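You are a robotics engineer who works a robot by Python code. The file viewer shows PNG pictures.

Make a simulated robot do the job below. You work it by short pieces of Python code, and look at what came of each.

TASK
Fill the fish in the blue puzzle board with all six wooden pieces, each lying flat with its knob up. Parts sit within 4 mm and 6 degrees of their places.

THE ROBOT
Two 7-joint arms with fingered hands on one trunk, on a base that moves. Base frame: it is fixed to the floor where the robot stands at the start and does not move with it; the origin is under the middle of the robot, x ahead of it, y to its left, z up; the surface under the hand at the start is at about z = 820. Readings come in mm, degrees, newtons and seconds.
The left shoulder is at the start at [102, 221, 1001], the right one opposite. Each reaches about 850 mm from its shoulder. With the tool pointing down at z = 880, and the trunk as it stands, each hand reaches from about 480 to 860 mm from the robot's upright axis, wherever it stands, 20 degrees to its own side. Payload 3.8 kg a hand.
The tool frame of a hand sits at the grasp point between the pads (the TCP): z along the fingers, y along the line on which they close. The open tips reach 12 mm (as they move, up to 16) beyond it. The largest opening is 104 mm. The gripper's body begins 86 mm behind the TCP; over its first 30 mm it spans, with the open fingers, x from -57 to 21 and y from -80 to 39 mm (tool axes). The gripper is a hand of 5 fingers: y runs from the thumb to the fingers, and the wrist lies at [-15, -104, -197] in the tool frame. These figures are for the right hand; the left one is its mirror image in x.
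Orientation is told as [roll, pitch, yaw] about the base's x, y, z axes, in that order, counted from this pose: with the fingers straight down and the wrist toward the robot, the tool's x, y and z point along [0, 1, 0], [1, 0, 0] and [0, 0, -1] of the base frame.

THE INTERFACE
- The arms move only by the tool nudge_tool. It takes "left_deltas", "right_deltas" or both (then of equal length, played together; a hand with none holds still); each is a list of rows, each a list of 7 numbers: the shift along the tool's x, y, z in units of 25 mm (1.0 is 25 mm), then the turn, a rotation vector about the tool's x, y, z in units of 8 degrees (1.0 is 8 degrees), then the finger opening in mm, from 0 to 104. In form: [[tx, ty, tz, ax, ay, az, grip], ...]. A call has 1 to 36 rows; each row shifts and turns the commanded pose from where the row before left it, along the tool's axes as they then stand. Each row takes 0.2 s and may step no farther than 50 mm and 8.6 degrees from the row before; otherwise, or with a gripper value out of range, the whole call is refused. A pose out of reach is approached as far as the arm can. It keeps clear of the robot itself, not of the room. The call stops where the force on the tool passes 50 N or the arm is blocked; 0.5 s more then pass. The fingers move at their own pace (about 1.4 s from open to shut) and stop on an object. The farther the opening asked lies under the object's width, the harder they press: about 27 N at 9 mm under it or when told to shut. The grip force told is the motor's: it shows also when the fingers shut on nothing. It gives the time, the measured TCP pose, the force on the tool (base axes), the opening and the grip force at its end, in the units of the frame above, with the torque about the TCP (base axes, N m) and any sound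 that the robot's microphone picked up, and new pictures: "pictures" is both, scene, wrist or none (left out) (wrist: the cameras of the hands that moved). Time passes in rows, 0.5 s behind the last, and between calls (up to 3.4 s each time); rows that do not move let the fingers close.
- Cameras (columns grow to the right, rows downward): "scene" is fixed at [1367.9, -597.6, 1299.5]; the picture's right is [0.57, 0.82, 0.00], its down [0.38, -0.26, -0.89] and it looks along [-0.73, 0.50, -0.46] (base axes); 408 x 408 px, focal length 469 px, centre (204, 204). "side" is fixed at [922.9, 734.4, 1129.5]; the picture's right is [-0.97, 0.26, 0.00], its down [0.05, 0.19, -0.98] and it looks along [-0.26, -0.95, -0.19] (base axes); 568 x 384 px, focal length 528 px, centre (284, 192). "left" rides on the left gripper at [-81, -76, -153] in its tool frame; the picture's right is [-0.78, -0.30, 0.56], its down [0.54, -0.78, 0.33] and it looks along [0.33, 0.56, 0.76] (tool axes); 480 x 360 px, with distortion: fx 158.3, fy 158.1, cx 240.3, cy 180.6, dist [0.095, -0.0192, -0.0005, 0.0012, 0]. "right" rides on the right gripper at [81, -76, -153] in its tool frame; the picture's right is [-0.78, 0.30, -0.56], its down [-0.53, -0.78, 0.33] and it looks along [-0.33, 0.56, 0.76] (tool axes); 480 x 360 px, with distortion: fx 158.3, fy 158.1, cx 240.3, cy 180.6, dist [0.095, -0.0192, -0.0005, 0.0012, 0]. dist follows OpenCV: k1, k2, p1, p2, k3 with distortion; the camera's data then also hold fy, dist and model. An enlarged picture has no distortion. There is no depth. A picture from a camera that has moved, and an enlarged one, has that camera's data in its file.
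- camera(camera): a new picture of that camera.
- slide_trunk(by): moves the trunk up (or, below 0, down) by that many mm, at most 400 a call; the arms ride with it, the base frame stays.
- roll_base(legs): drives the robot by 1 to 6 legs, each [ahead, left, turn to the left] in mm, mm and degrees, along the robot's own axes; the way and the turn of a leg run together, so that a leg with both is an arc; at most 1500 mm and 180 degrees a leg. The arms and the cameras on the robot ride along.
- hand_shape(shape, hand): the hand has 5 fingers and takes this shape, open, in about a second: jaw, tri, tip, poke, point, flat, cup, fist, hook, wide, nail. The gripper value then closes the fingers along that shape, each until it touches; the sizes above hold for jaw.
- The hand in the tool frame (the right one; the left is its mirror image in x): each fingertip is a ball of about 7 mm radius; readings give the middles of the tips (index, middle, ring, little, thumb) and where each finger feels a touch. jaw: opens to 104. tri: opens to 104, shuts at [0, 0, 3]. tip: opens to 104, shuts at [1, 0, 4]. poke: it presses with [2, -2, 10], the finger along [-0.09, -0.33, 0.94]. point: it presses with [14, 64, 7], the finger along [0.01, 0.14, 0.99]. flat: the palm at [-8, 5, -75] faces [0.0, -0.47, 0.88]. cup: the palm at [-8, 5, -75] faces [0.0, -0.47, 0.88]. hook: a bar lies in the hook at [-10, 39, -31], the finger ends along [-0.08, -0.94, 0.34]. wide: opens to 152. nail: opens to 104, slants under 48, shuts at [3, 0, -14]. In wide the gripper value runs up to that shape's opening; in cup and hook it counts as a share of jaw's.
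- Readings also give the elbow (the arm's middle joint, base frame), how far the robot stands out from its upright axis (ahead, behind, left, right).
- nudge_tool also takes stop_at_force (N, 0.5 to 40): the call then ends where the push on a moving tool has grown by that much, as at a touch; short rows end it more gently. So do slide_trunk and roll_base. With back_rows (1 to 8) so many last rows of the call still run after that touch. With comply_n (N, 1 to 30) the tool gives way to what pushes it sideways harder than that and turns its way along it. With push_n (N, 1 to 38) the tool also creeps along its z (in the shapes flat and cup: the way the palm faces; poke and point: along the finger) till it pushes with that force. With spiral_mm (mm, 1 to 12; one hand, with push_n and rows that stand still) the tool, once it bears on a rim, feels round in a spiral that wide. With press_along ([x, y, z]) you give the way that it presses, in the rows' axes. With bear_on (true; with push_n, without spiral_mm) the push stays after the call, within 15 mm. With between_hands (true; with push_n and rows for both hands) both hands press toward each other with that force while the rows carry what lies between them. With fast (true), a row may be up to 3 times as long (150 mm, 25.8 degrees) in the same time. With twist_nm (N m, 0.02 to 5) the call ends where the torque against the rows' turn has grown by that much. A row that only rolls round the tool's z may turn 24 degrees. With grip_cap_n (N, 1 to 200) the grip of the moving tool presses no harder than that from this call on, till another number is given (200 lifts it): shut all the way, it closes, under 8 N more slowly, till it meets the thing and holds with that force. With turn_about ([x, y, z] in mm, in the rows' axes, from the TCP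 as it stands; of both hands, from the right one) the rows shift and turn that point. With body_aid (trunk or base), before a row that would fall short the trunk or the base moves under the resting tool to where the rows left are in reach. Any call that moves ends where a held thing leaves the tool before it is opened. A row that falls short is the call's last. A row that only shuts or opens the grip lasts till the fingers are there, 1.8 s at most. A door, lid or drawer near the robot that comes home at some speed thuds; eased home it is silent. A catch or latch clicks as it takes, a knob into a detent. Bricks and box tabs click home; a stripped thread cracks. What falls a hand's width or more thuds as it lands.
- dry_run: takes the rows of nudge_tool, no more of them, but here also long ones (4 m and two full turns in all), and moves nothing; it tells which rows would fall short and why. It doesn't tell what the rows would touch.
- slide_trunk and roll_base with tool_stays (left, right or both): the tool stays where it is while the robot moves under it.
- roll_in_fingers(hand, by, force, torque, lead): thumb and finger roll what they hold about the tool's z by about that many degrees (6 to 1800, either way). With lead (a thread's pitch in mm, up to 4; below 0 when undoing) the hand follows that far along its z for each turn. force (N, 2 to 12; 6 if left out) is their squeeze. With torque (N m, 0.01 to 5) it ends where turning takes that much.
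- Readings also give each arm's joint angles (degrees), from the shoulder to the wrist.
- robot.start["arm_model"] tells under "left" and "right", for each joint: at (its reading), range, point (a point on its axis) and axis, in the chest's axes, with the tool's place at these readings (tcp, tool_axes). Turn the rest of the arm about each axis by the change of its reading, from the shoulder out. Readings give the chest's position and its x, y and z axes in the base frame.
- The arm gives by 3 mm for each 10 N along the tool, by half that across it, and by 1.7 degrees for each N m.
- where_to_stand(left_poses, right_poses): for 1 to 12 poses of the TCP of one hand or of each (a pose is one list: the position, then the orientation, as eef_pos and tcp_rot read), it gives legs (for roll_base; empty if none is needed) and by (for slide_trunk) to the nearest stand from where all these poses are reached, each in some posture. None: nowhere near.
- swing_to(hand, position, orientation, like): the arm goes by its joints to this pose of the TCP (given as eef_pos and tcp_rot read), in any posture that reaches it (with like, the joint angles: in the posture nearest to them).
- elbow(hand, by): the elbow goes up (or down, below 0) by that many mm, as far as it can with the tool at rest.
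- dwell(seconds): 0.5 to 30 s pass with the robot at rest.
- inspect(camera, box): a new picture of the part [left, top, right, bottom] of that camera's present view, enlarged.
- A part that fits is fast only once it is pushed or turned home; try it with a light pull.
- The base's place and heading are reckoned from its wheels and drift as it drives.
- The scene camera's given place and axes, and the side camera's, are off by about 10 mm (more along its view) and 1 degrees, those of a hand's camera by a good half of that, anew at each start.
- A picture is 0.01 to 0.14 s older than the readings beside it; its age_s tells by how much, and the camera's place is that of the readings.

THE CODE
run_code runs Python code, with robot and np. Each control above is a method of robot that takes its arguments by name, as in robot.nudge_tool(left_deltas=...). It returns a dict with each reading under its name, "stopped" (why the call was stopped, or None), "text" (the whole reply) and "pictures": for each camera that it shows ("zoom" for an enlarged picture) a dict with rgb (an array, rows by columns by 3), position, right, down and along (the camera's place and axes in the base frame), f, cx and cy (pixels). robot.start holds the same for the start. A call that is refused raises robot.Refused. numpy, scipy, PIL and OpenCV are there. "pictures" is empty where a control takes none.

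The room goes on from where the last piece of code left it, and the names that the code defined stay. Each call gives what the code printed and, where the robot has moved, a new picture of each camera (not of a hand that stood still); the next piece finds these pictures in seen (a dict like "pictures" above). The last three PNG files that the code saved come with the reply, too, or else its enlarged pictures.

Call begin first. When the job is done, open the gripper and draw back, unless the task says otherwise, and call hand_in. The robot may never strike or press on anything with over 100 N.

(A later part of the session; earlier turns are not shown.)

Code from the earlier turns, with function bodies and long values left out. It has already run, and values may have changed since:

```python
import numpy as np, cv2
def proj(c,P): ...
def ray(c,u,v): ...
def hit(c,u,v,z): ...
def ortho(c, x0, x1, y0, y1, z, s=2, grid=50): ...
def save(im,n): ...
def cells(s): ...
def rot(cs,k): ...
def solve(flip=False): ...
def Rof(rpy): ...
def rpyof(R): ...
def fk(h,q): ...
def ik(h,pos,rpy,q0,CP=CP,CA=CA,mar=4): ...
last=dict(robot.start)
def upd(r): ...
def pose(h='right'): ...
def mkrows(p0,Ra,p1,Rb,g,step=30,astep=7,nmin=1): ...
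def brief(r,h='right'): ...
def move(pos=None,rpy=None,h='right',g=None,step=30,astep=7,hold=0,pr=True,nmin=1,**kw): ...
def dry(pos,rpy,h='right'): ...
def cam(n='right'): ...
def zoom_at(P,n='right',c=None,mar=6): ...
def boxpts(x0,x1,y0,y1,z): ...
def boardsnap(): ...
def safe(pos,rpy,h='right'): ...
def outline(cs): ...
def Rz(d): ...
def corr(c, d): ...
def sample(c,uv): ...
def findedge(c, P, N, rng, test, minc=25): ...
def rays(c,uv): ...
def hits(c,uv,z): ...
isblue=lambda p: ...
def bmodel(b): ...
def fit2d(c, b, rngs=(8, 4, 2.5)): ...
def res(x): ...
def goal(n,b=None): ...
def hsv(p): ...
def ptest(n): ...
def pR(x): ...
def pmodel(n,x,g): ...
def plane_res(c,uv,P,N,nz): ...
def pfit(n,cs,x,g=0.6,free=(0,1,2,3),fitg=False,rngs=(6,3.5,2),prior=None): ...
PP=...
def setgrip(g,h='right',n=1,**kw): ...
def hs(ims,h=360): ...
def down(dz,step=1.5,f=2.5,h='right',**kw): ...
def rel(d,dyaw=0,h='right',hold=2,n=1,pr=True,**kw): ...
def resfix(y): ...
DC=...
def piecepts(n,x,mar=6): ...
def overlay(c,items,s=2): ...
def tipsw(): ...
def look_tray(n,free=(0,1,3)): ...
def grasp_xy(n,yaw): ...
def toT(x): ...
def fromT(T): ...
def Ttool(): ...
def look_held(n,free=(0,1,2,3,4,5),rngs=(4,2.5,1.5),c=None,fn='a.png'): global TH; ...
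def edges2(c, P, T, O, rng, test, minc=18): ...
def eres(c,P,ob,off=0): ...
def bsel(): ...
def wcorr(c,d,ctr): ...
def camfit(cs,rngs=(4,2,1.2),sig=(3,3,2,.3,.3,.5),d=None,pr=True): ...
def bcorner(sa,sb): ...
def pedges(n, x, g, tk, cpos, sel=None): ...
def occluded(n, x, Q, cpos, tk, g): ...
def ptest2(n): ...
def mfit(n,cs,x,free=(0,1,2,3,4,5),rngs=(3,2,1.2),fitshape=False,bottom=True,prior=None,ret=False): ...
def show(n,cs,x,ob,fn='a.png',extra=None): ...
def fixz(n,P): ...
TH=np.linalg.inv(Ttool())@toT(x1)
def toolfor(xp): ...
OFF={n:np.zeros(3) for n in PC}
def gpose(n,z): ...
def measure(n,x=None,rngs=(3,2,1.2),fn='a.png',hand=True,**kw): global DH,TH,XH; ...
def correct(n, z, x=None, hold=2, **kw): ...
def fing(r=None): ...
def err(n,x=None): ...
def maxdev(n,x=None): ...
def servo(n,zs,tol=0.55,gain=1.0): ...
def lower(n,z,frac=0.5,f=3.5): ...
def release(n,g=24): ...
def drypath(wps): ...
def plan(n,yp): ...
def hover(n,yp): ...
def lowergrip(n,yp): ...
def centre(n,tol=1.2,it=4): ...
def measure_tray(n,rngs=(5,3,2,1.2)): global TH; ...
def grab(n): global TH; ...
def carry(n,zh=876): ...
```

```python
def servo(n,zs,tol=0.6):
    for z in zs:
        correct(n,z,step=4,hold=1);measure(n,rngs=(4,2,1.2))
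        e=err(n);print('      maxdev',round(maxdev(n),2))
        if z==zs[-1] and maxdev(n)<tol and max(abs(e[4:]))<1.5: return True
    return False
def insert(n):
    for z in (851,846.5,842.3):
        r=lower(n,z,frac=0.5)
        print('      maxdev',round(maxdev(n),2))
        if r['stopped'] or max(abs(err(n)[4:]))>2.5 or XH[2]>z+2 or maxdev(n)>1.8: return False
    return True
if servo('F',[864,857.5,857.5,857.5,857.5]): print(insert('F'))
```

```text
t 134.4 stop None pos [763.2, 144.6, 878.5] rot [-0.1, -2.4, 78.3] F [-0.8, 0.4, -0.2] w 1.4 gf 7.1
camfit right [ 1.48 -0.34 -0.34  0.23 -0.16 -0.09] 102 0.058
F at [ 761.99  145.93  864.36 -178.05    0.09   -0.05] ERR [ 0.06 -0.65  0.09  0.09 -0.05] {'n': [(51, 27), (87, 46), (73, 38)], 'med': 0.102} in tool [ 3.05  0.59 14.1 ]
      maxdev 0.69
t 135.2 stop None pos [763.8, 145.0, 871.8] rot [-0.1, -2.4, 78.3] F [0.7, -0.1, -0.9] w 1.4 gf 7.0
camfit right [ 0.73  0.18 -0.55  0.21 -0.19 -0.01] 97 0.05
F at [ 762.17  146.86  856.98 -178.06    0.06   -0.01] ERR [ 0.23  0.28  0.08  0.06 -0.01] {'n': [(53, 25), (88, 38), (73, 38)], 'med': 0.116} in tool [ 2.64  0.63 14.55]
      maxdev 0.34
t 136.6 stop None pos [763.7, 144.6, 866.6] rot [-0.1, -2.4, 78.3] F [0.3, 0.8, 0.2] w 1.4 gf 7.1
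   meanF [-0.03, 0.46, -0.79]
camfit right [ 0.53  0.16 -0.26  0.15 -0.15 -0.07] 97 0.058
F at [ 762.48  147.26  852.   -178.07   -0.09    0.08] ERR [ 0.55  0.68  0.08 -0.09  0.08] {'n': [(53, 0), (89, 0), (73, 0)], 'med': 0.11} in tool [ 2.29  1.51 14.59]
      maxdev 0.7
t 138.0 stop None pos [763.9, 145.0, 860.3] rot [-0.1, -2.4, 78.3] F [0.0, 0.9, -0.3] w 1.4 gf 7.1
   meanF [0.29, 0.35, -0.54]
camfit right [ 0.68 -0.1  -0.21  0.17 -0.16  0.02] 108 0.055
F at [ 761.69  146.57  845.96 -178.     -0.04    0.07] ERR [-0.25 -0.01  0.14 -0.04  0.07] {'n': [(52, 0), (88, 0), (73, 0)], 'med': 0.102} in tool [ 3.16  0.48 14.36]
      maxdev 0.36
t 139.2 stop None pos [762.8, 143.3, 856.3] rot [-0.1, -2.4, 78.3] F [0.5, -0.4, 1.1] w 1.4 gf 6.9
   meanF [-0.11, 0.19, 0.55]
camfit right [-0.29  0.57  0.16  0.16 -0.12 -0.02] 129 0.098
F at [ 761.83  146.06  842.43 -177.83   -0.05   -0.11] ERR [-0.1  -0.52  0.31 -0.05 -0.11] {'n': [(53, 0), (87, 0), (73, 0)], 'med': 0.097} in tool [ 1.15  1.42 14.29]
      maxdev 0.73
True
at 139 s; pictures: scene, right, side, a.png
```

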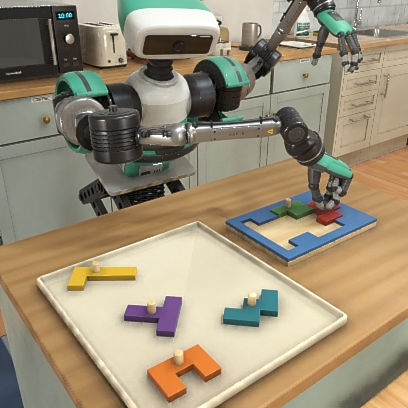

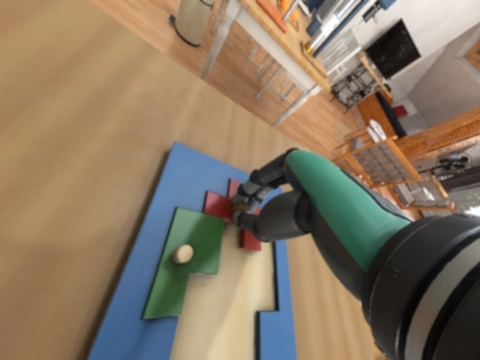

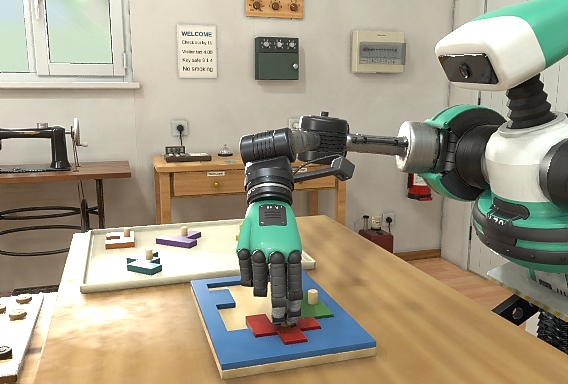

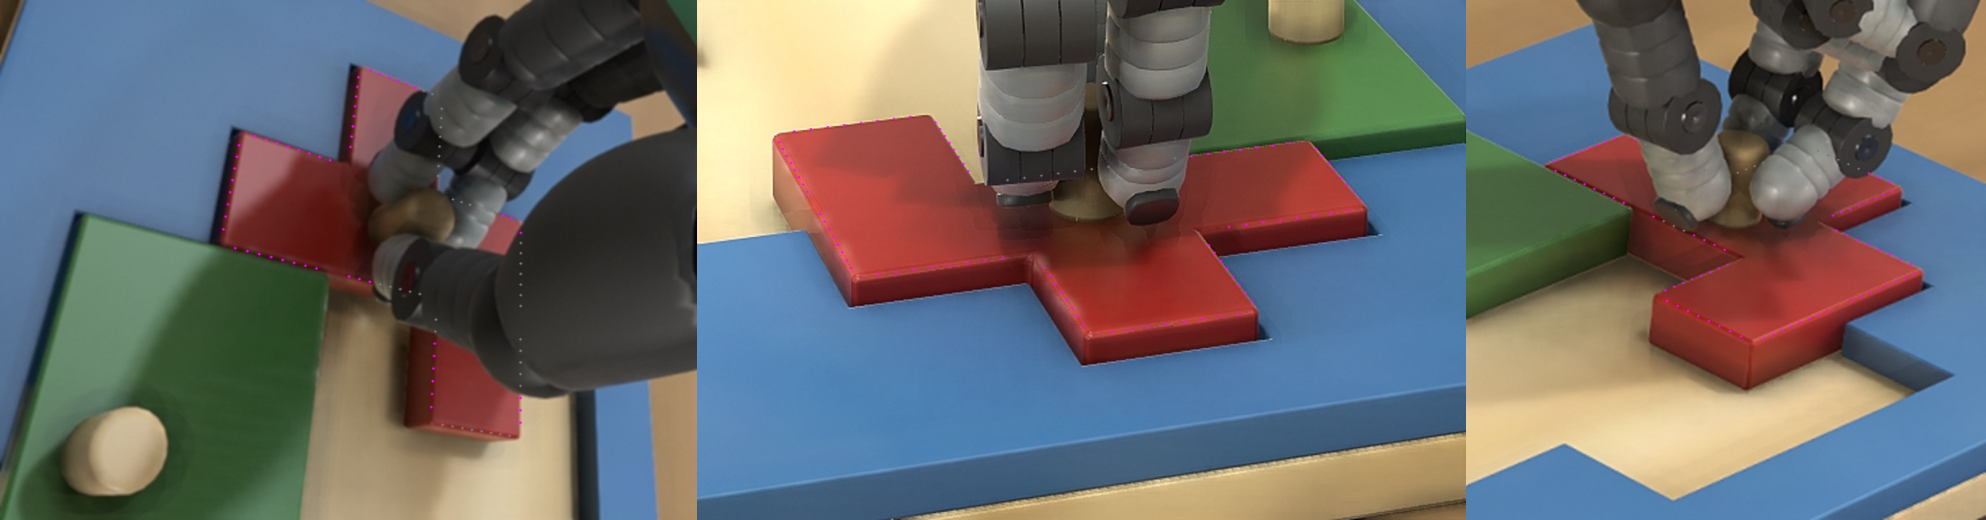

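```python
r=rel([0.1,0.8,0],hold=2);measure('F',XH,bottom=False)
release('F')
```

```text
t 139.9 stop None pos [763.0, 145.4, 857.4] rot [-0.1, -2.4, 78.3] F [0.0, 0.2, -0.4] w 1.3 gf 6.4
camfit right [ 1.38  0.61 -0.75  0.11 -0.06 -0.01] 111 0.053
F at [ 761.64  147.37  842.52 -177.92   -0.11   -0.08] ERR [-0.3   0.79  0.22 -0.11 -0.08] {'n': [(53, 0), (88, 0), (73, 0)], 'med': 0.103} in tool [ 2.99  0.18 14.29]
   w 22.7 gf 0.0 [[9.1, 18.5, 4.2], [-9.6, 19.0, 3.8], [0.5, -19.7, 2.6]] None
t 144.0 stop None pos [763.0, 145.2, 879.1] rot [-0.1, -2.4, 78.3] F [0.1, 0.0, 0.4] w 22.7 gf 0.1
t 144.9 stop None pos [761.4, 145.6, 902.9] rot [-0.1, -2.4, 78.3] F [0.1, -0.3, 0.5] w 22.7 gf 0.0
camfit right [ 1.23  0.22 -0.31  0.31 -0.19  0.1 ] 100 0.049
F at [ 761.02  147.08  842.44 -178.     -0.16    0.05] ERR [-0.91  0.5   0.14 -0.16  0.05] {'n': [(79, 0), (90, 0), (90, 0)], 'med': 0.131} in tool [ 1.8  -1.57 60.49]
maxdev 1.0015951271954053
at 145 s; pictures: scene, right, side, a.png
```

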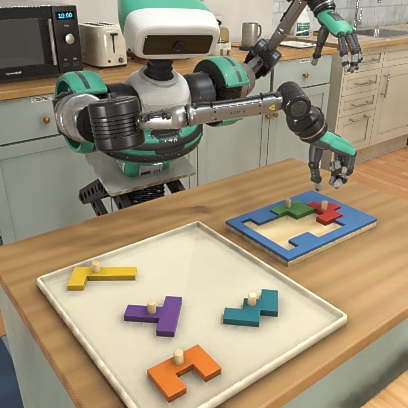

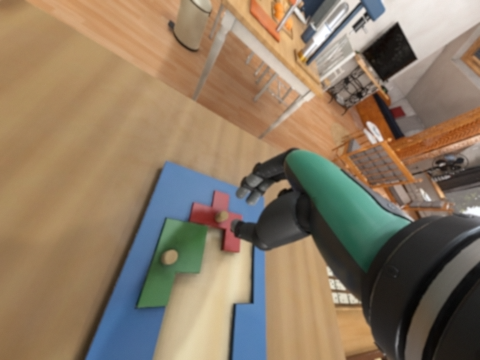

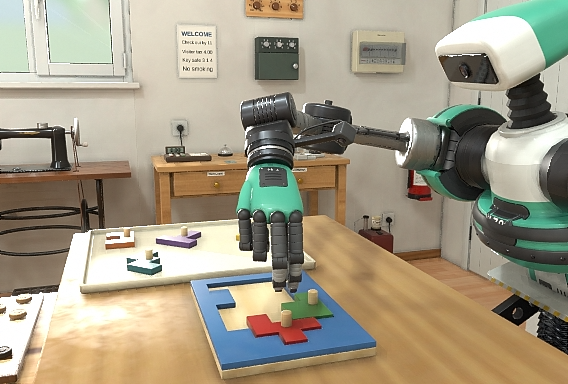

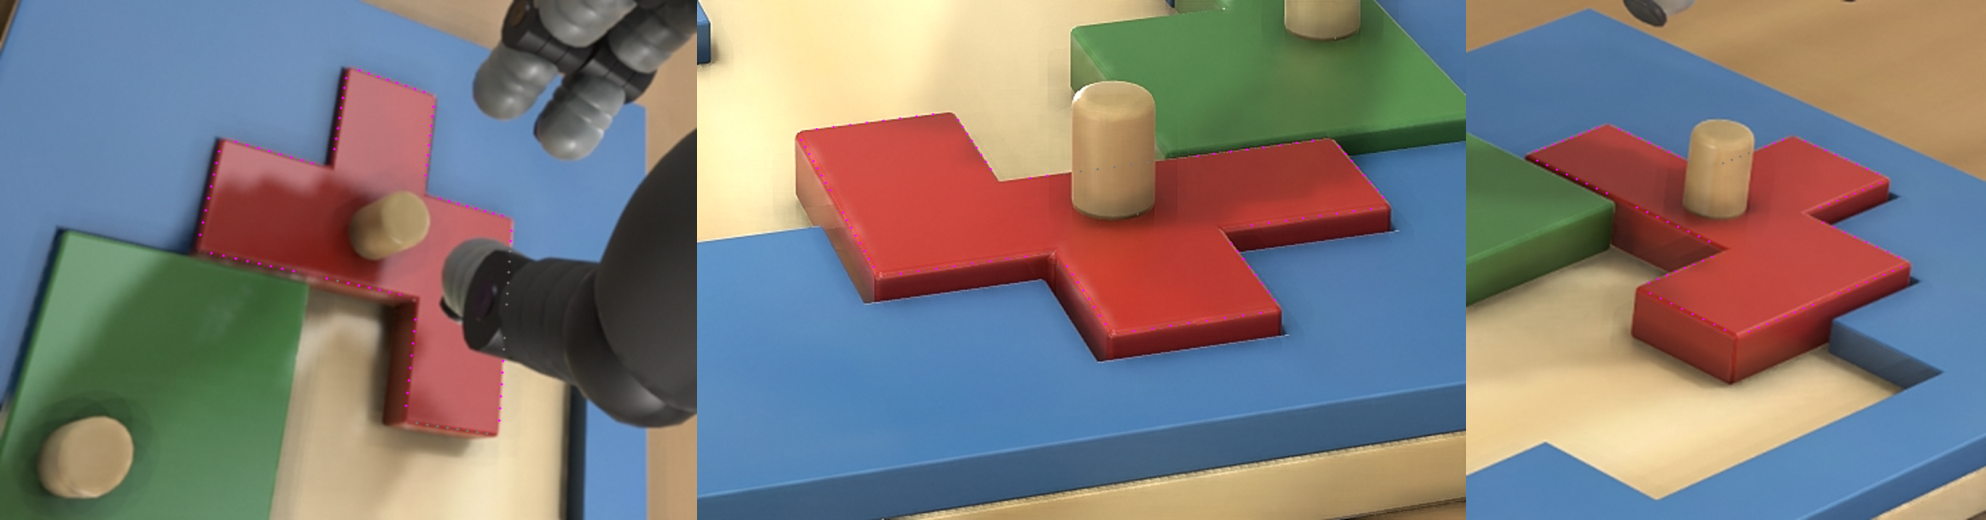

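```python
OFF['U']=np.array([-0.4,0.3,0])
move([790,60,925],[0,0,50],pr=False)
move([850,-150,925],[0,0,0],pr=False)
for yp in(-40,-25,-10): plan('U',yp)
hover('U',-25)
k,r=lowergrip('U',-25)
```

```text
11 every row is in reach
11 every row is in reach
11 every row is in reach
t 151.6 stop None pos [954.1, -354.1, 917.2] rot [0.0, 0.0, -24.9] F [-0.2, -0.4, 0.3] w 26.7 gf 0.1
[527.4, -373.8, 1080.9] [129.8, 36.1, -111.2, 52.2, 84.0, -65.0, 43.0]
t 153.2 stop None pos [960.8, -348.4, 880.3] rot [-0.2, -0.3, -24.8] F [0.2, 0.0, 0.7] w 26.7 gf 0.1
[532.5, -371.4, 1069.7]
U [ 961.29 -352.15  836.      1.27    0.      0.  ] 73 0.23
  free z [ 961.54 -352.74  834.87    1.12    0.      0.  ]
t 154.0 stop None pos [959.3, -351.6, 866.7] rot [0.0, -0.2, -25.3] F [-0.2, -0.7, -0.2] w 26.7 gf 0.0
U [ 961.19 -352.04  836.      1.54    0.      0.  ] 70 0.22
  free z [ 961.89 -354.22  832.61    1.3     0.      0.  ]
t 155.7 stop None pos [959.9, -350.6, 851.7] rot [-0.1, 0.3, -24.8] F [0.0, 0.2, -0.5] w 26.7 gf 0.2
[537.4, -371.5, 1059.4]
U [ 961.24 -352.95  836.      1.68    0.      0.  ] 64 0.17
  free z [ 961.57 -353.43  834.79    1.56    0.      0.  ]
knob in tool [-1.55  2.29 15.69] None
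at 156 s; pictures: scene, right, side, a.png
```

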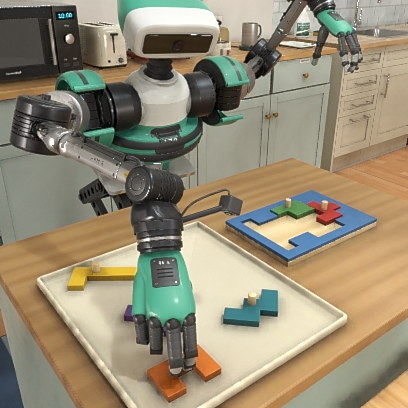

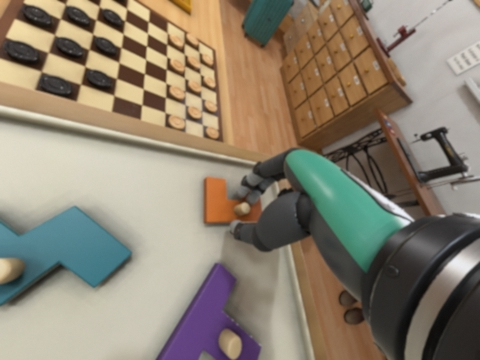

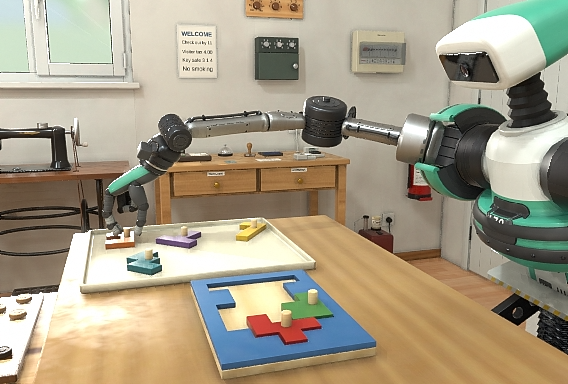

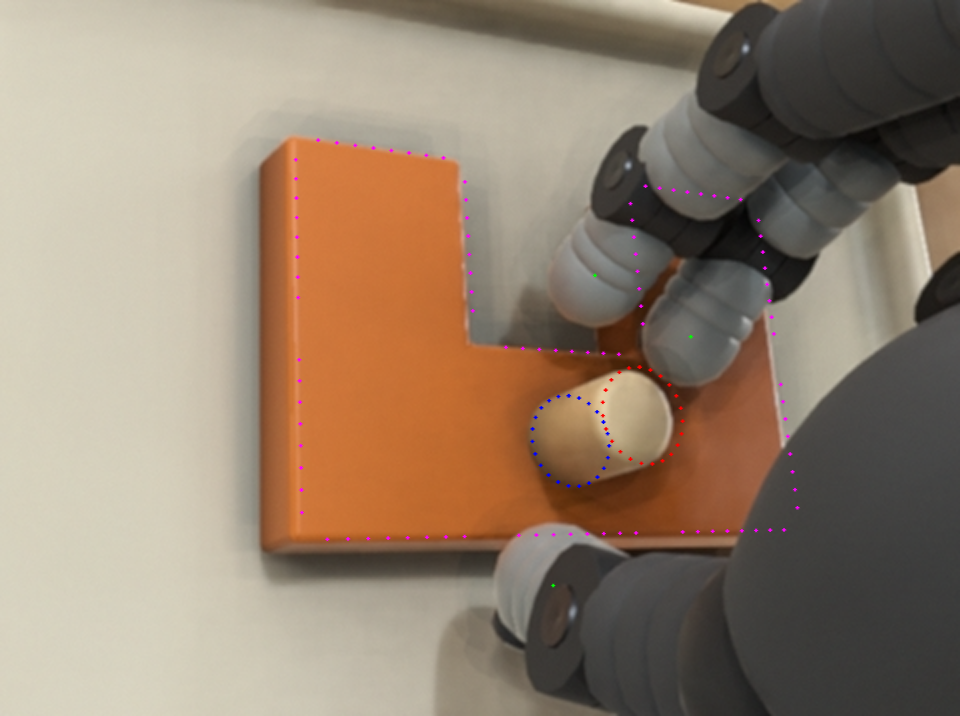

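```python
ZP=835.0
look_tray('U')
if centre('U'): grab('U')
ZP=836.0
```

```text
U [ 961.5  -353.27  835.      1.53    0.      0.  ] 67 0.1
  free z [ 961.98 -353.92  833.14    1.26    0.      0.  ]
knob in tool [-1.73  2.66 16.69]
t 156.2 stop None pos [958.6, -353.0, 850.0] rot [-0.1, 0.3, -24.8] F [0.6, 0.3, 0.0] w 26.7 gf 0.1
U [ 962.14 -354.75  835.      1.42    0.      0.  ] 69 0.09
  free z [ 962.54 -355.39  833.2     1.19    0.      0.  ]
knob in tool [-0.08  4.02 14.98]
t 156.9 stop None pos [960.4, -353.0, 851.2] rot [-0.1, 0.4, -24.8] F [-0.3, 0.3, 0.1] w 26.7 gf 0.1
U [ 961.21 -354.39  835.      1.44    0.      0.  ] 65 0.1
  free z [ 961.48 -354.8   833.85    1.37    0.      0.  ]
knob in tool [-0.89  1.43 16.19]
t 157.3 stop None pos [960.0, -353.5, 849.3] rot [0.0, 0.4, -24.7] F [-0.3, 0.0, 0.9] w 26.7 gf 0.0
U [ 962.66 -354.95  835.      1.41    0.      0.  ] 67 0.15
  free z [ 963.01 -355.36  833.69    1.15    0.      0.  ]
knob in tool [-0.2   3.12 14.28]
t 157.8 stop None pos [959.7, -355.9, 849.4] rot [0.0, 0.4, -24.7] F [-1.0, 0.5, -0.6] w 26.7 gf 0.1
U [ 961.56 -354.01  835.      1.45    0.      0.  ] 68 0.11
  free z [ 961.96 -354.61  833.25    1.25    0.      0.  ]
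knob in tool [ 2.49  1.   14.39]
at 158 s; pictures: scene, right, side, a.png
```

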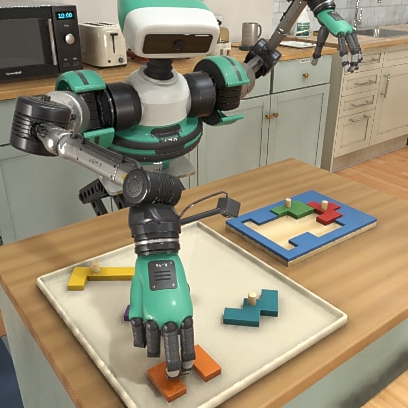

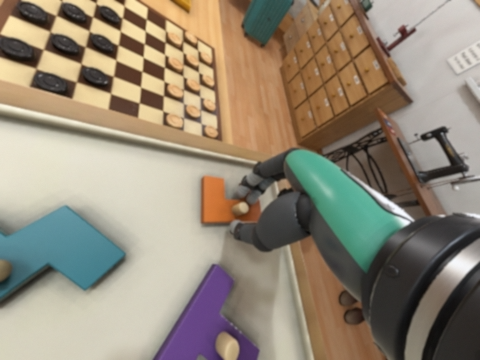

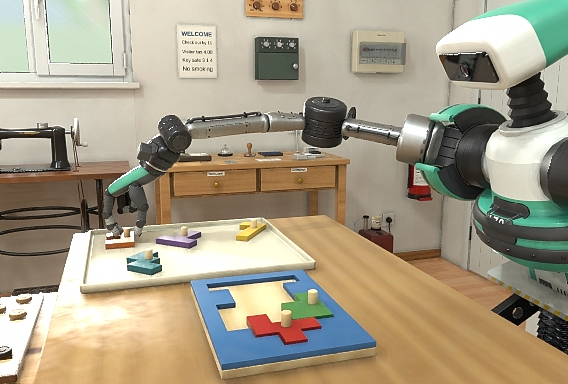

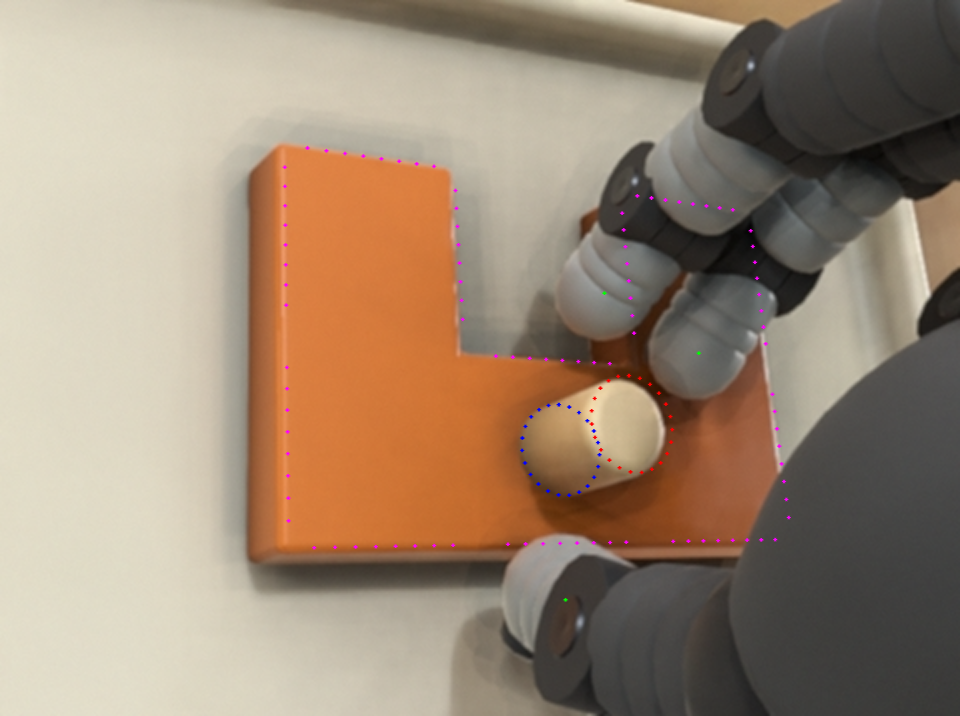

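```python
ZP=835.0
p,R=pose();k=R.T@(PP['U'][:3]-p);rel(R@(k-[0.3,2,14.4])*0.35,hold=1);look_tray('U')
p,R=pose();k=R.T@(PP['U'][:3]-p);print(k)
if np.hypot(*(k[:2]-[0.3,2]))<2.6: grab('U')
ZP=836.0
```

```text
t 158.6 stop None pos [961.3, -353.0, 849.6] rot [0.0, 0.4, -24.7] F [0.2, 0.1, 0.9] w 26.7 gf 0.1
U [ 962.08 -353.35  835.      1.46    0.      0.  ] 70 0.14
  free z [ 962.51 -353.93  833.16    1.16    0.      0.  ]
[ 0.    0.96 14.59]
   w 0.9 gf 6.7 [[9.4, 8.9, 5.9], [-8.1, 7.9, 4.4], [-0.8, -9.9, 3.7]] [[5.4, 6.6, 4.5], [-3.5, 5.2, 5.9], None, None, [-0.2, -4.6, 3.0]]
t 162.9 stop None pos [960.7, -353.4, 881.5] rot [0.0, 0.4, -24.7] F [0.5, 0.1, -0.3] w 1.1 gf 8.4
   w 1.1 gf 8.4 [[9.8, 10.2, 4.8], [-8.8, 4.7, 3.2], [0.2, -8.9, 3.7]] [[6.5, 5.7, 4.7], [-3.6, 3.8, 2.2], None, None, [0.4, -4.4, 3.3]]
held U [ 961.49 -351.41  868.52   10.44   -1.13    4.85] {'n': [(16, 16), (75, 47)], 'med': 0.098} [ 963.29 -353.96  868.35] in tool [ 0.58  2.68 13.13] [3.05 3.53]
at 163 s; pictures: scene, right, side, b.png, a.png
```

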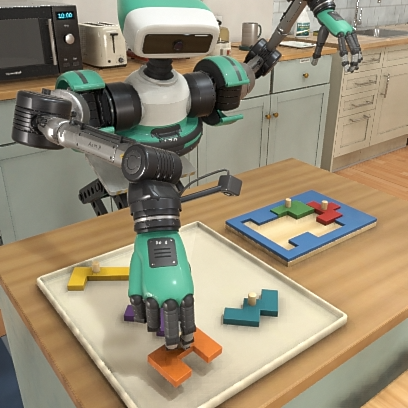

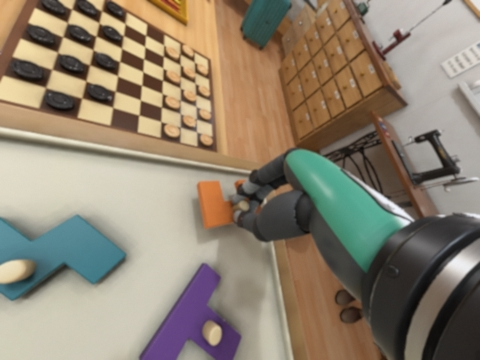

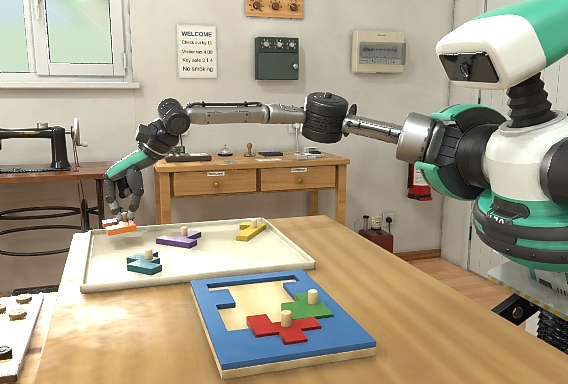

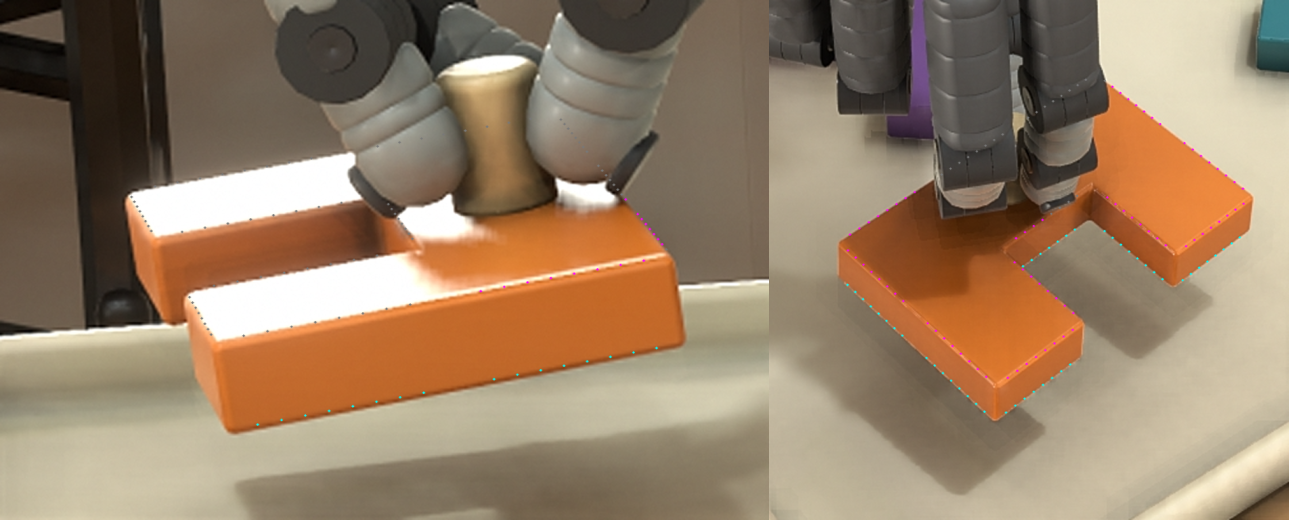

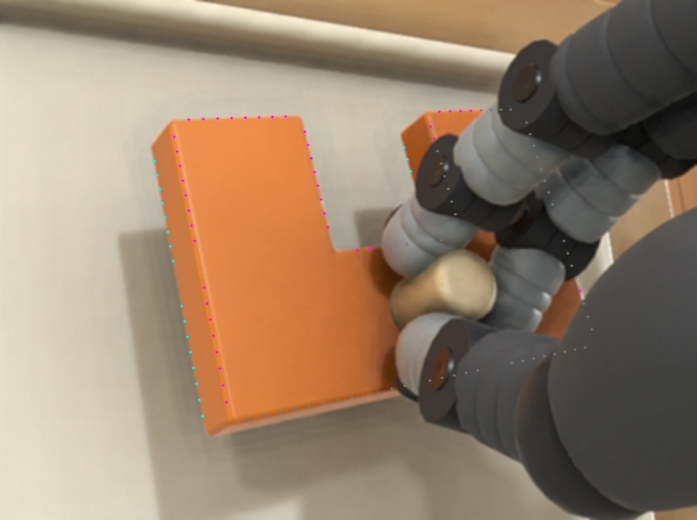

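```python
carry('U')
```

```text
[790.36  88.44 910.89] [ 3.06 -3.53 56.59]
6 every row is in reach
t 168.0 stop None pos [878.5, -131.9, 912.7] rot [0.1, -0.1, 15.4] F [-0.8, 0.7, -0.1] w 0.3 gf 9.5
[520.4, -376.2, 1096.4] [133.9, 37.3, -108.0, 83.2, 90.6, -57.5, 32.8]
   w 0.3 gf 9.5 [[9.4, 9.9, 4.1], [-8.8, 4.7, 3.2], [0.2, -8.9, 3.7]] [[6.4, 6.3, 4.7], [-4.0, 3.7, 4.8], None, None, [0.4, -4.4, 3.2]]
t 171.2 stop None pos [787.4, 87.5, 910.0] rot [3.1, -3.3, 57.1] F [0.5, -0.7, -0.3] w 0.2 gf 10.0
[566.9, -296.5, 1069.4] [123.1, 20.5, -93.8, 82.2, 102.7, -52.7, 5.4]
   w 0.2 gf 10.0 [[9.4, 9.9, 4.1], [-8.8, 4.7, 3.2], [0.2, -8.9, 3.7]] [[6.9, 6.5, 5.0], [-4.3, 3.6, 3.7], None, None, [0.5, -4.1, 3.9]]
t 172.4 stop None pos [791.4, 89.4, 890.5] rot [3.1, -3.4, 56.6] F [0.5, -0.3, 0.4] w 0.2 gf 9.9
[564.5, -295.5, 1063.7]
camfit right [ 0.75  0.23 -1.53  0.06 -0.13 -0.  ] 134 0.051
U at [790.06  92.8  876.19  91.46  -1.15   1.97] ERR [-1.15  0.76 -0.4  -1.15  1.97] {'n': [(11, 20), (72, 31), (68, 40)], 'med': 0.128} in tool [ 2.74  0.82 13.09]
at 172 s; pictures: scene, right, side, a.png
```

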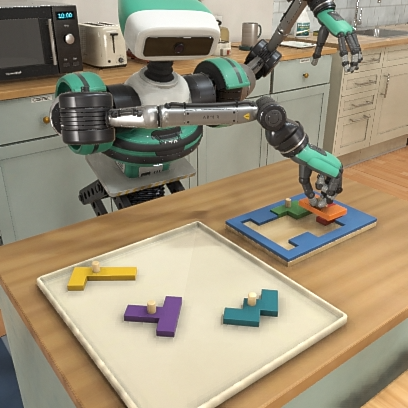

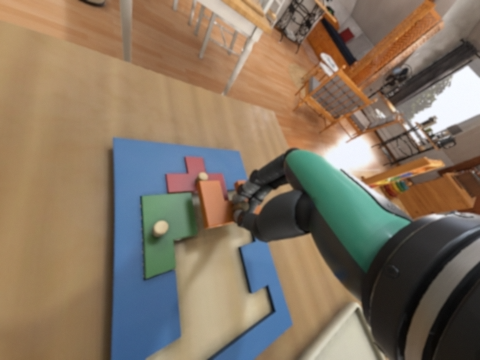

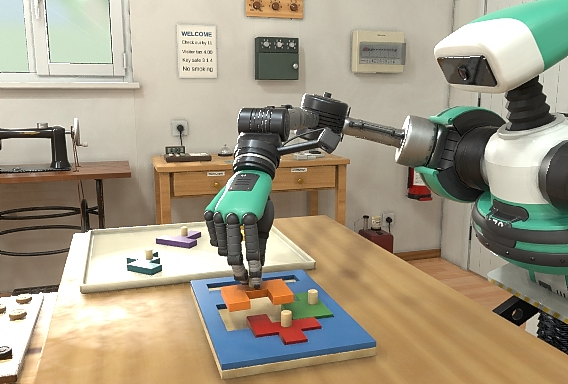

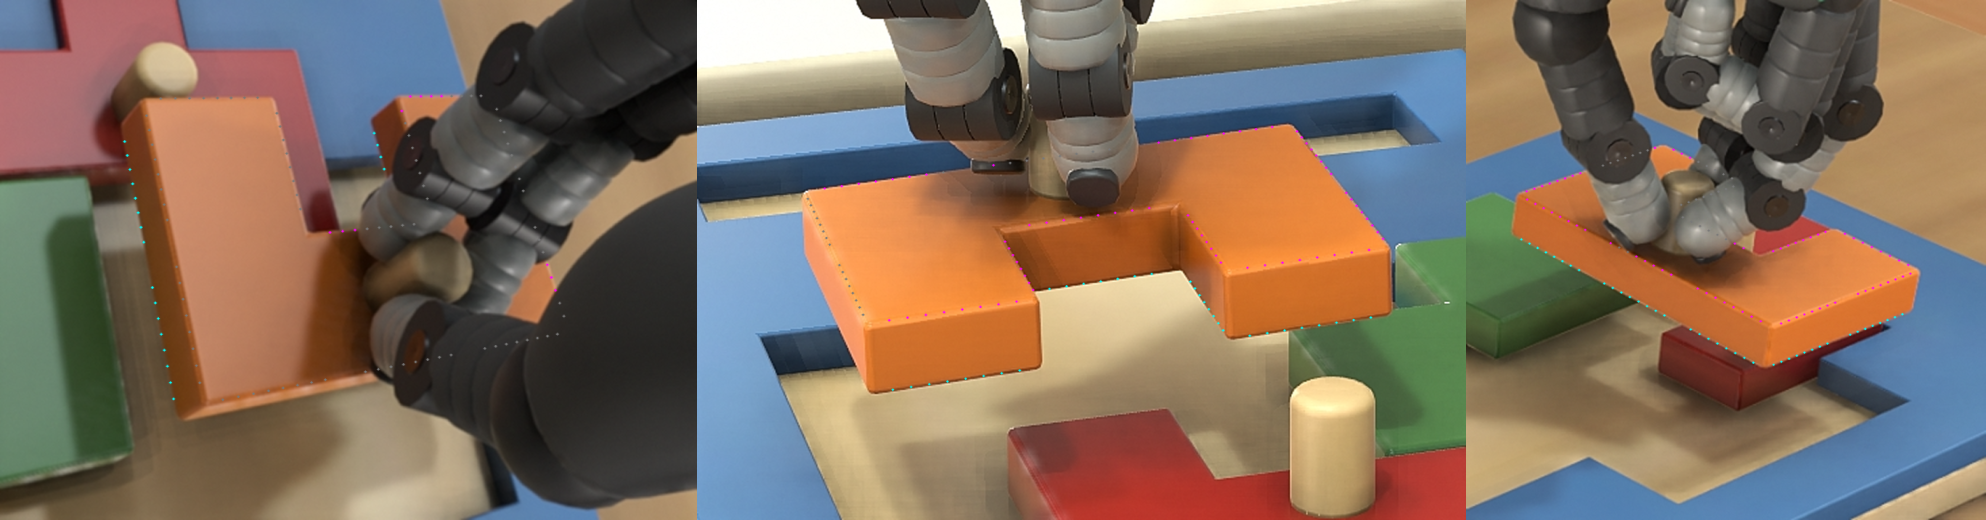

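```python
if servo('U',[864,857.5,857.5,857.5,857.5]): print(insert('U'))
```

```text
t 173.7 stop None pos [791.0, 88.5, 877.7] rot [2.2, -5.6, 57.0] F [0.0, -0.3, -0.6] w 0.2 gf 10.3
camfit right [-0.13  0.28  0.12  0.15 -0.24 -0.03] 125 0.046
U at [790.4   92.18 863.55  91.99   0.19  -0.15] ERR [-0.81  0.13  0.14  0.19 -0.15] {'n': [(10, 20), (84, 31), (69, 40)], 'med': 0.146} in tool [ 1.64  1.29 14.69]
      maxdev 0.86
t 174.5 stop None pos [791.8, 87.4, 869.8] rot [1.9, -5.6, 56.7] F [-0.5, 0.6, -0.7] w 0.2 gf 10.1
camfit right [-0.21  0.01 -0.04  0.06 -0.2   0.05] 125 0.056
U at [791.88  91.97 856.92  91.69  -0.29  -0.22] ERR [ 0.67 -0.08 -0.17 -0.29 -0.22] {'n': [(10, 20), (87, 30), (68, 40)], 'med': 0.119} in tool [ 1.76  2.72 13.35]
      maxdev 0.82
t 175.3 stop None pos [791.6, 86.8, 871.6] rot [2.5, -5.6, 56.6] F [0.3, 0.7, -0.6] w 0.2 gf 10.0
camfit right [ 0.75  0.08  0.23  0.13 -0.06  0.11] 127 0.044
U at [791.09  91.65 858.38  91.79   0.05   0.25] ERR [-0.12 -0.39 -0.07  0.05  0.25] {'n': [(11, 20), (86, 29), (69, 40)], 'med': 0.121} in tool [ 3.03  1.98 13.91]
      maxdev 0.42
t 176.9 stop None pos [792.0, 88.0, 863.6] rot [2.5, -5.6, 56.6] F [-0.6, -0.6, -0.1] w 0.2 gf 9.7
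   meanF [0.25, -0.01, -0.43]
camfit right [-0.18 -1.42 -1.05  0.   -0.15 -0.07] 121 0.04
U at [791.44  92.12 849.82  91.7    0.1    0.33] ERR [ 0.23  0.07 -0.16  0.1   0.33] {'n': [(10, 0), (79, 0), (68, 0)], 'med': 0.108} in tool [ 2.8   3.18 13.32]
      maxdev 0.27
t 178.1 stop None pos [790.9, 88.6, 860.7] rot [2.5, -5.6, 56.6] F [-0.2, 0.2, 0.5] w 0.9 gf 10.4
   meanF [0.02, -0.25, -0.28]
camfit right [ 1.15 -0.27 -0.77  0.12 -0.13  0.02] 116 0.051
U at [791.23  92.01 847.63  92.69  -0.18  -1.09] ERR [ 0.02 -0.03  0.84 -0.18 -1.09] {'n': [(10, 0), (73, 0), (67, 0)], 'med': 0.13} in tool [ 2.14  1.43 12.7 ]
      maxdev 0.63
t 179.5 stop None pos [792.7, 87.8, 855.8] rot [2.5, -5.6, 56.6] F [0.7, 0.1, 2.9] w 0.0 gf 7.1
   meanF [0.09, -0.06, 1.11]
camfit right [ 0.25  0.36 -0.19  0.06 -0.06 -0.05] 119 0.036
U at [791.98  92.12 842.53  92.44   0.01  -0.04] ERR [ 0.76  0.08  0.58  0.01 -0.04] {'n': [(11, 0), (73, 0), (68, 0)], 'med': 0.135} in tool [ 2.44  1.5  13.45]
      maxdev 0.87
True
at 180 s; pictures: scene, right, side, a.png
```

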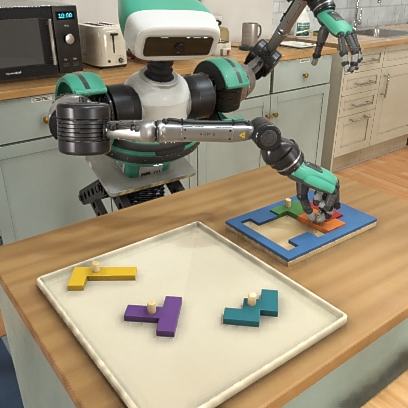

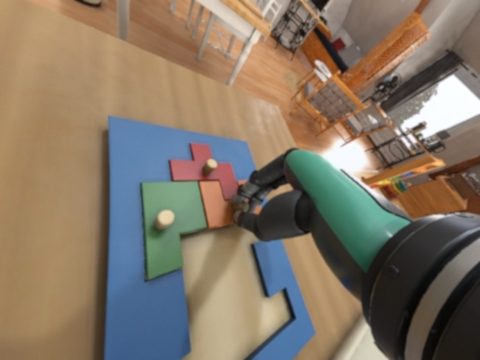

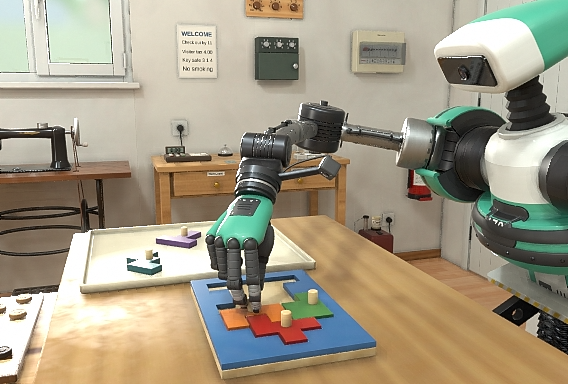

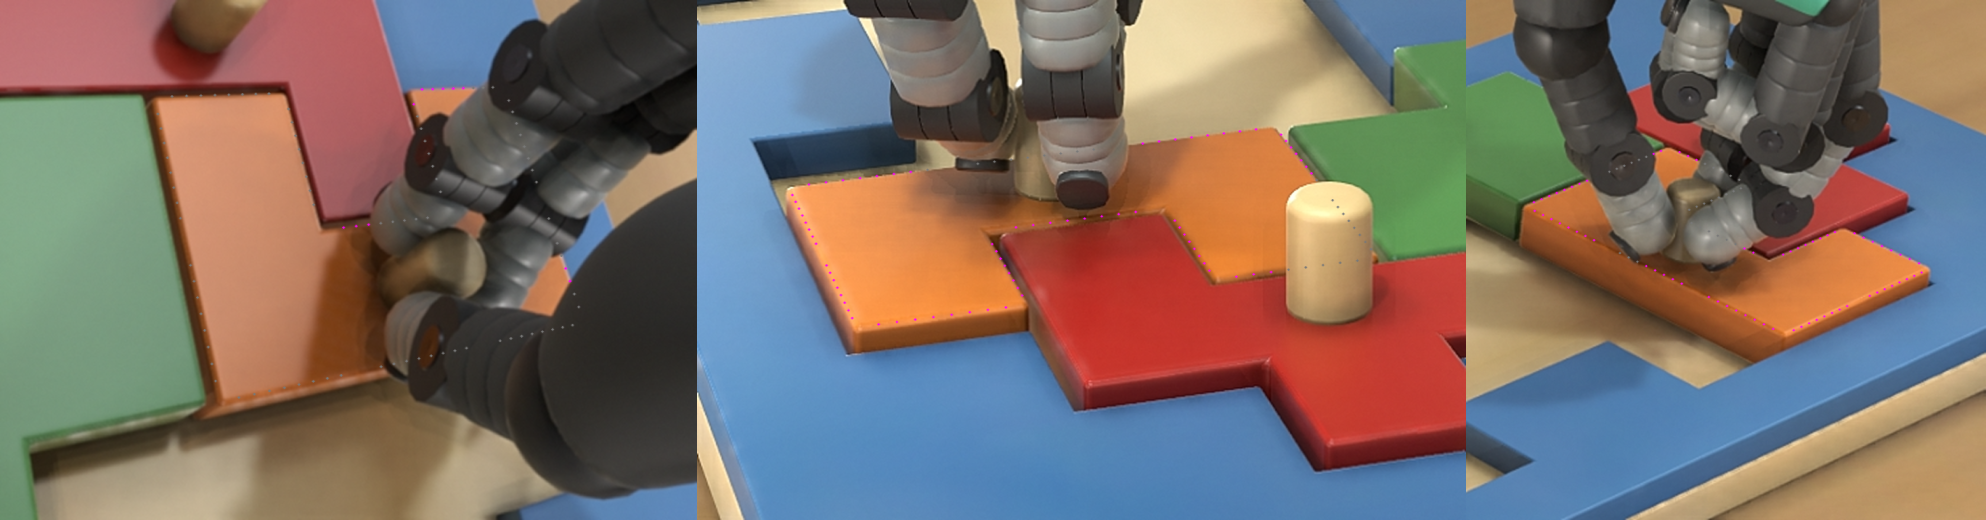

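```python
release('U')
move([790,60,925],[0,0,45],pr=False)
for yp in(5,15,30): plan('L',yp)
```

```text
w 21.7 gf 0.1 [[8.5, 19.0, 3.7], [-8.1, 19.0, 4.2], [0.7, -19.4, 3.5]] None
t 183.6 stop None pos [791.2, 88.1, 877.8] rot [2.5, -5.7, 56.6] F [0.1, 0.3, -0.1] w 21.7 gf 0.0
t 184.5 stop None pos [791.8, 87.9, 904.5] rot [2.5, -5.6, 56.6] F [1.0, -0.9, -0.1] w 21.7 gf 0.0
camfit right [ 1.18 -0.01 -0.56  0.1  -0.08 -0.01] 140 0.046
U at [791.9   92.03 842.5   92.77   0.02   0.17] ERR [ 0.69 -0.02  0.92  0.02  0.17] {'n': [(30, 0), (77, 0), (86, 0)], 'med': 0.159} in tool [ 0.5  -3.14 61.57]
maxdev 0.8052858538629052
11 every row is in reach
11 every row is in reach
11 every row is in reach
at 186 s; pictures: scene, right, side, a.png
```

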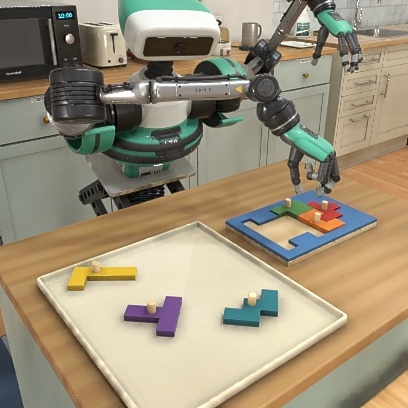

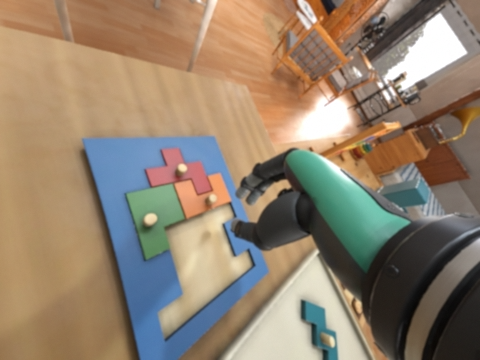

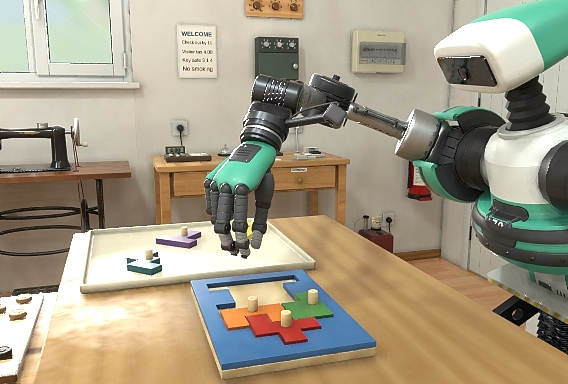

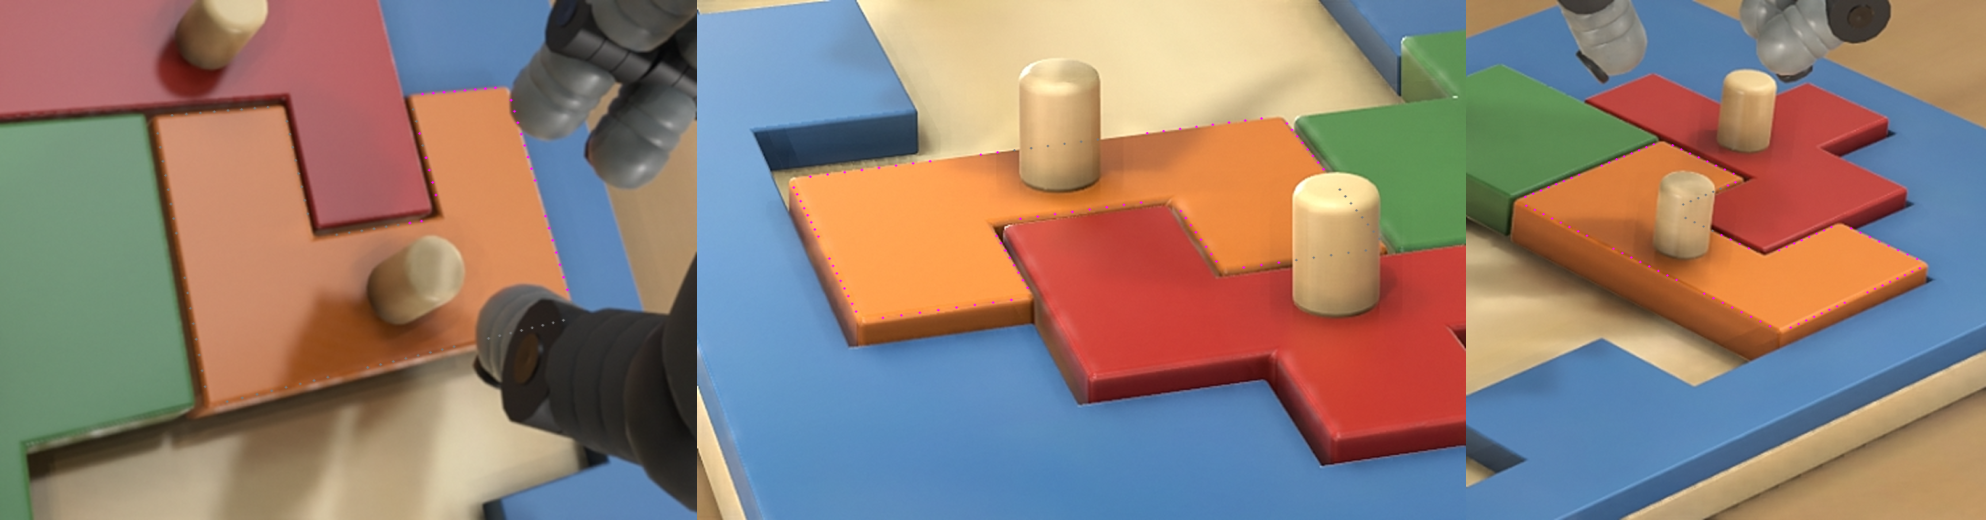

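```python
def centre(n,tol=1.8,it=4,zt=14.8):
    for i in range(it):
        p,R=pose();k=R.T@(PP[n][:3]-p);d=k-[0.3,2.0,zt];print('knob in tool',k)
        if np.hypot(*d[:2])<tol and abs(d[2])<1.3: return True
        rel(R@d*0.5,hold=1);look_tray(n)
    p,R=pose();k=R.T@(PP[n][:3]-p);print('knob in tool',k)
    return np.hypot(*(k[:2]-[0.3,2]))<2.5 and abs(k[2]-zt)<1.8
move([740,-180,925],[0,0,25],pr=False)
hover('L',16)
k,r=lowergrip('L',16)
if not r['stopped'] and centre('L'): grab('L')
```

```text
t 190.3 stop None pos [691.5, -358.4, 913.6] rot [-0.1, 0.0, 16.0] F [-1.1, 0.3, -0.2] w 25.6 gf 0.1
[305.0, -512.0, 1003.4] [137.6, 92.9, -99.6, 118.1, 91.3, -70.9, 10.5]
t 191.3 stop None pos [694.9, -356.5, 880.9] rot [-0.2, 0.0, 16.0] F [-0.1, -0.4, -0.3] w 25.6 gf 0.1
[298.2, -515.9, 1000.2]
L [ 696.08 -358.22  836.    -33.95    0.      0.  ] 72 0.25
  free z [ 695.18 -358.1   837.41  -33.85    0.      0.  ]
t 192.2 stop None pos [694.6, -359.8, 868.5] rot [0.2, 0.4, 16.1] F [0.5, 0.0, 0.3] w 25.6 gf 0.1
L [ 695.84 -358.28  836.    -34.04    0.      0.  ] 76 0.26
  free z [ 695.41 -358.22  836.54  -34.08    0.      0.  ]
t 193.9 stop None pos [694.3, -358.2, 852.3] rot [0.2, -0.2, 16.0] F [0.6, -0.5, -0.5] w 25.6 gf 0.1
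[290.6, -515.4, 992.5]
L [ 696.25 -358.25  836.    -32.84    0.      0.  ] 52 0.18
  free z [ 695.71 -357.74  835.99  -33.61    0.      0.  ]
knob in tool [-0.64  1.8  16.3 ] None
knob in tool [-0.64  1.8  16.3 ]
t 194.4 stop None pos [694.5, -358.1, 852.0] rot [0.2, -0.3, 16.1] F [0.2, 0.2, 0.6] w 25.6 gf 0.1
L [ 696.17 -358.26  836.    -32.83    0.      0.  ] 47 0.19
  free z [ 695.82 -357.81  835.77  -33.57    0.      0.  ]
knob in tool [-0.68  1.48 16.01]
   w 3.8 gf 8.5 [[9.4, 5.9, 4.0], [-9.0, 10.2, 4.0], [0.1, -10.5, 2.3]] [[5.1, 3.8, 4.7], [-5.0, 6.7, 3.5], None, None, [-1.4, -4.4, 3.1]]
t 198.1 stop None pos [694.9, -358.6, 882.7] rot [0.2, -0.3, 16.1] F [0.3, 0.7, 0.2] w 4.1 gf 9.9
   w 4.1 gf 9.9 [[9.4, 5.9, 4.0], [-9.0, 10.2, 4.0], [0.2, -8.7, 3.1]] [[5.4, 3.8, 3.7], [-5.6, 7.4, 4.7], None, None, [-1.0, -3.4, 3.4]]
held L [ 695.87 -357.4   868.85  -36.31   -0.11    1.8 ] {'n': [(30, 42), (86, 43)], 'med': 0.092} [ 697.21 -360.08  869.26] in tool [-2.11  1.74 13.45] [-0.19  2.06]
at 198 s; pictures: scene, right, side, b.png, a.png
```

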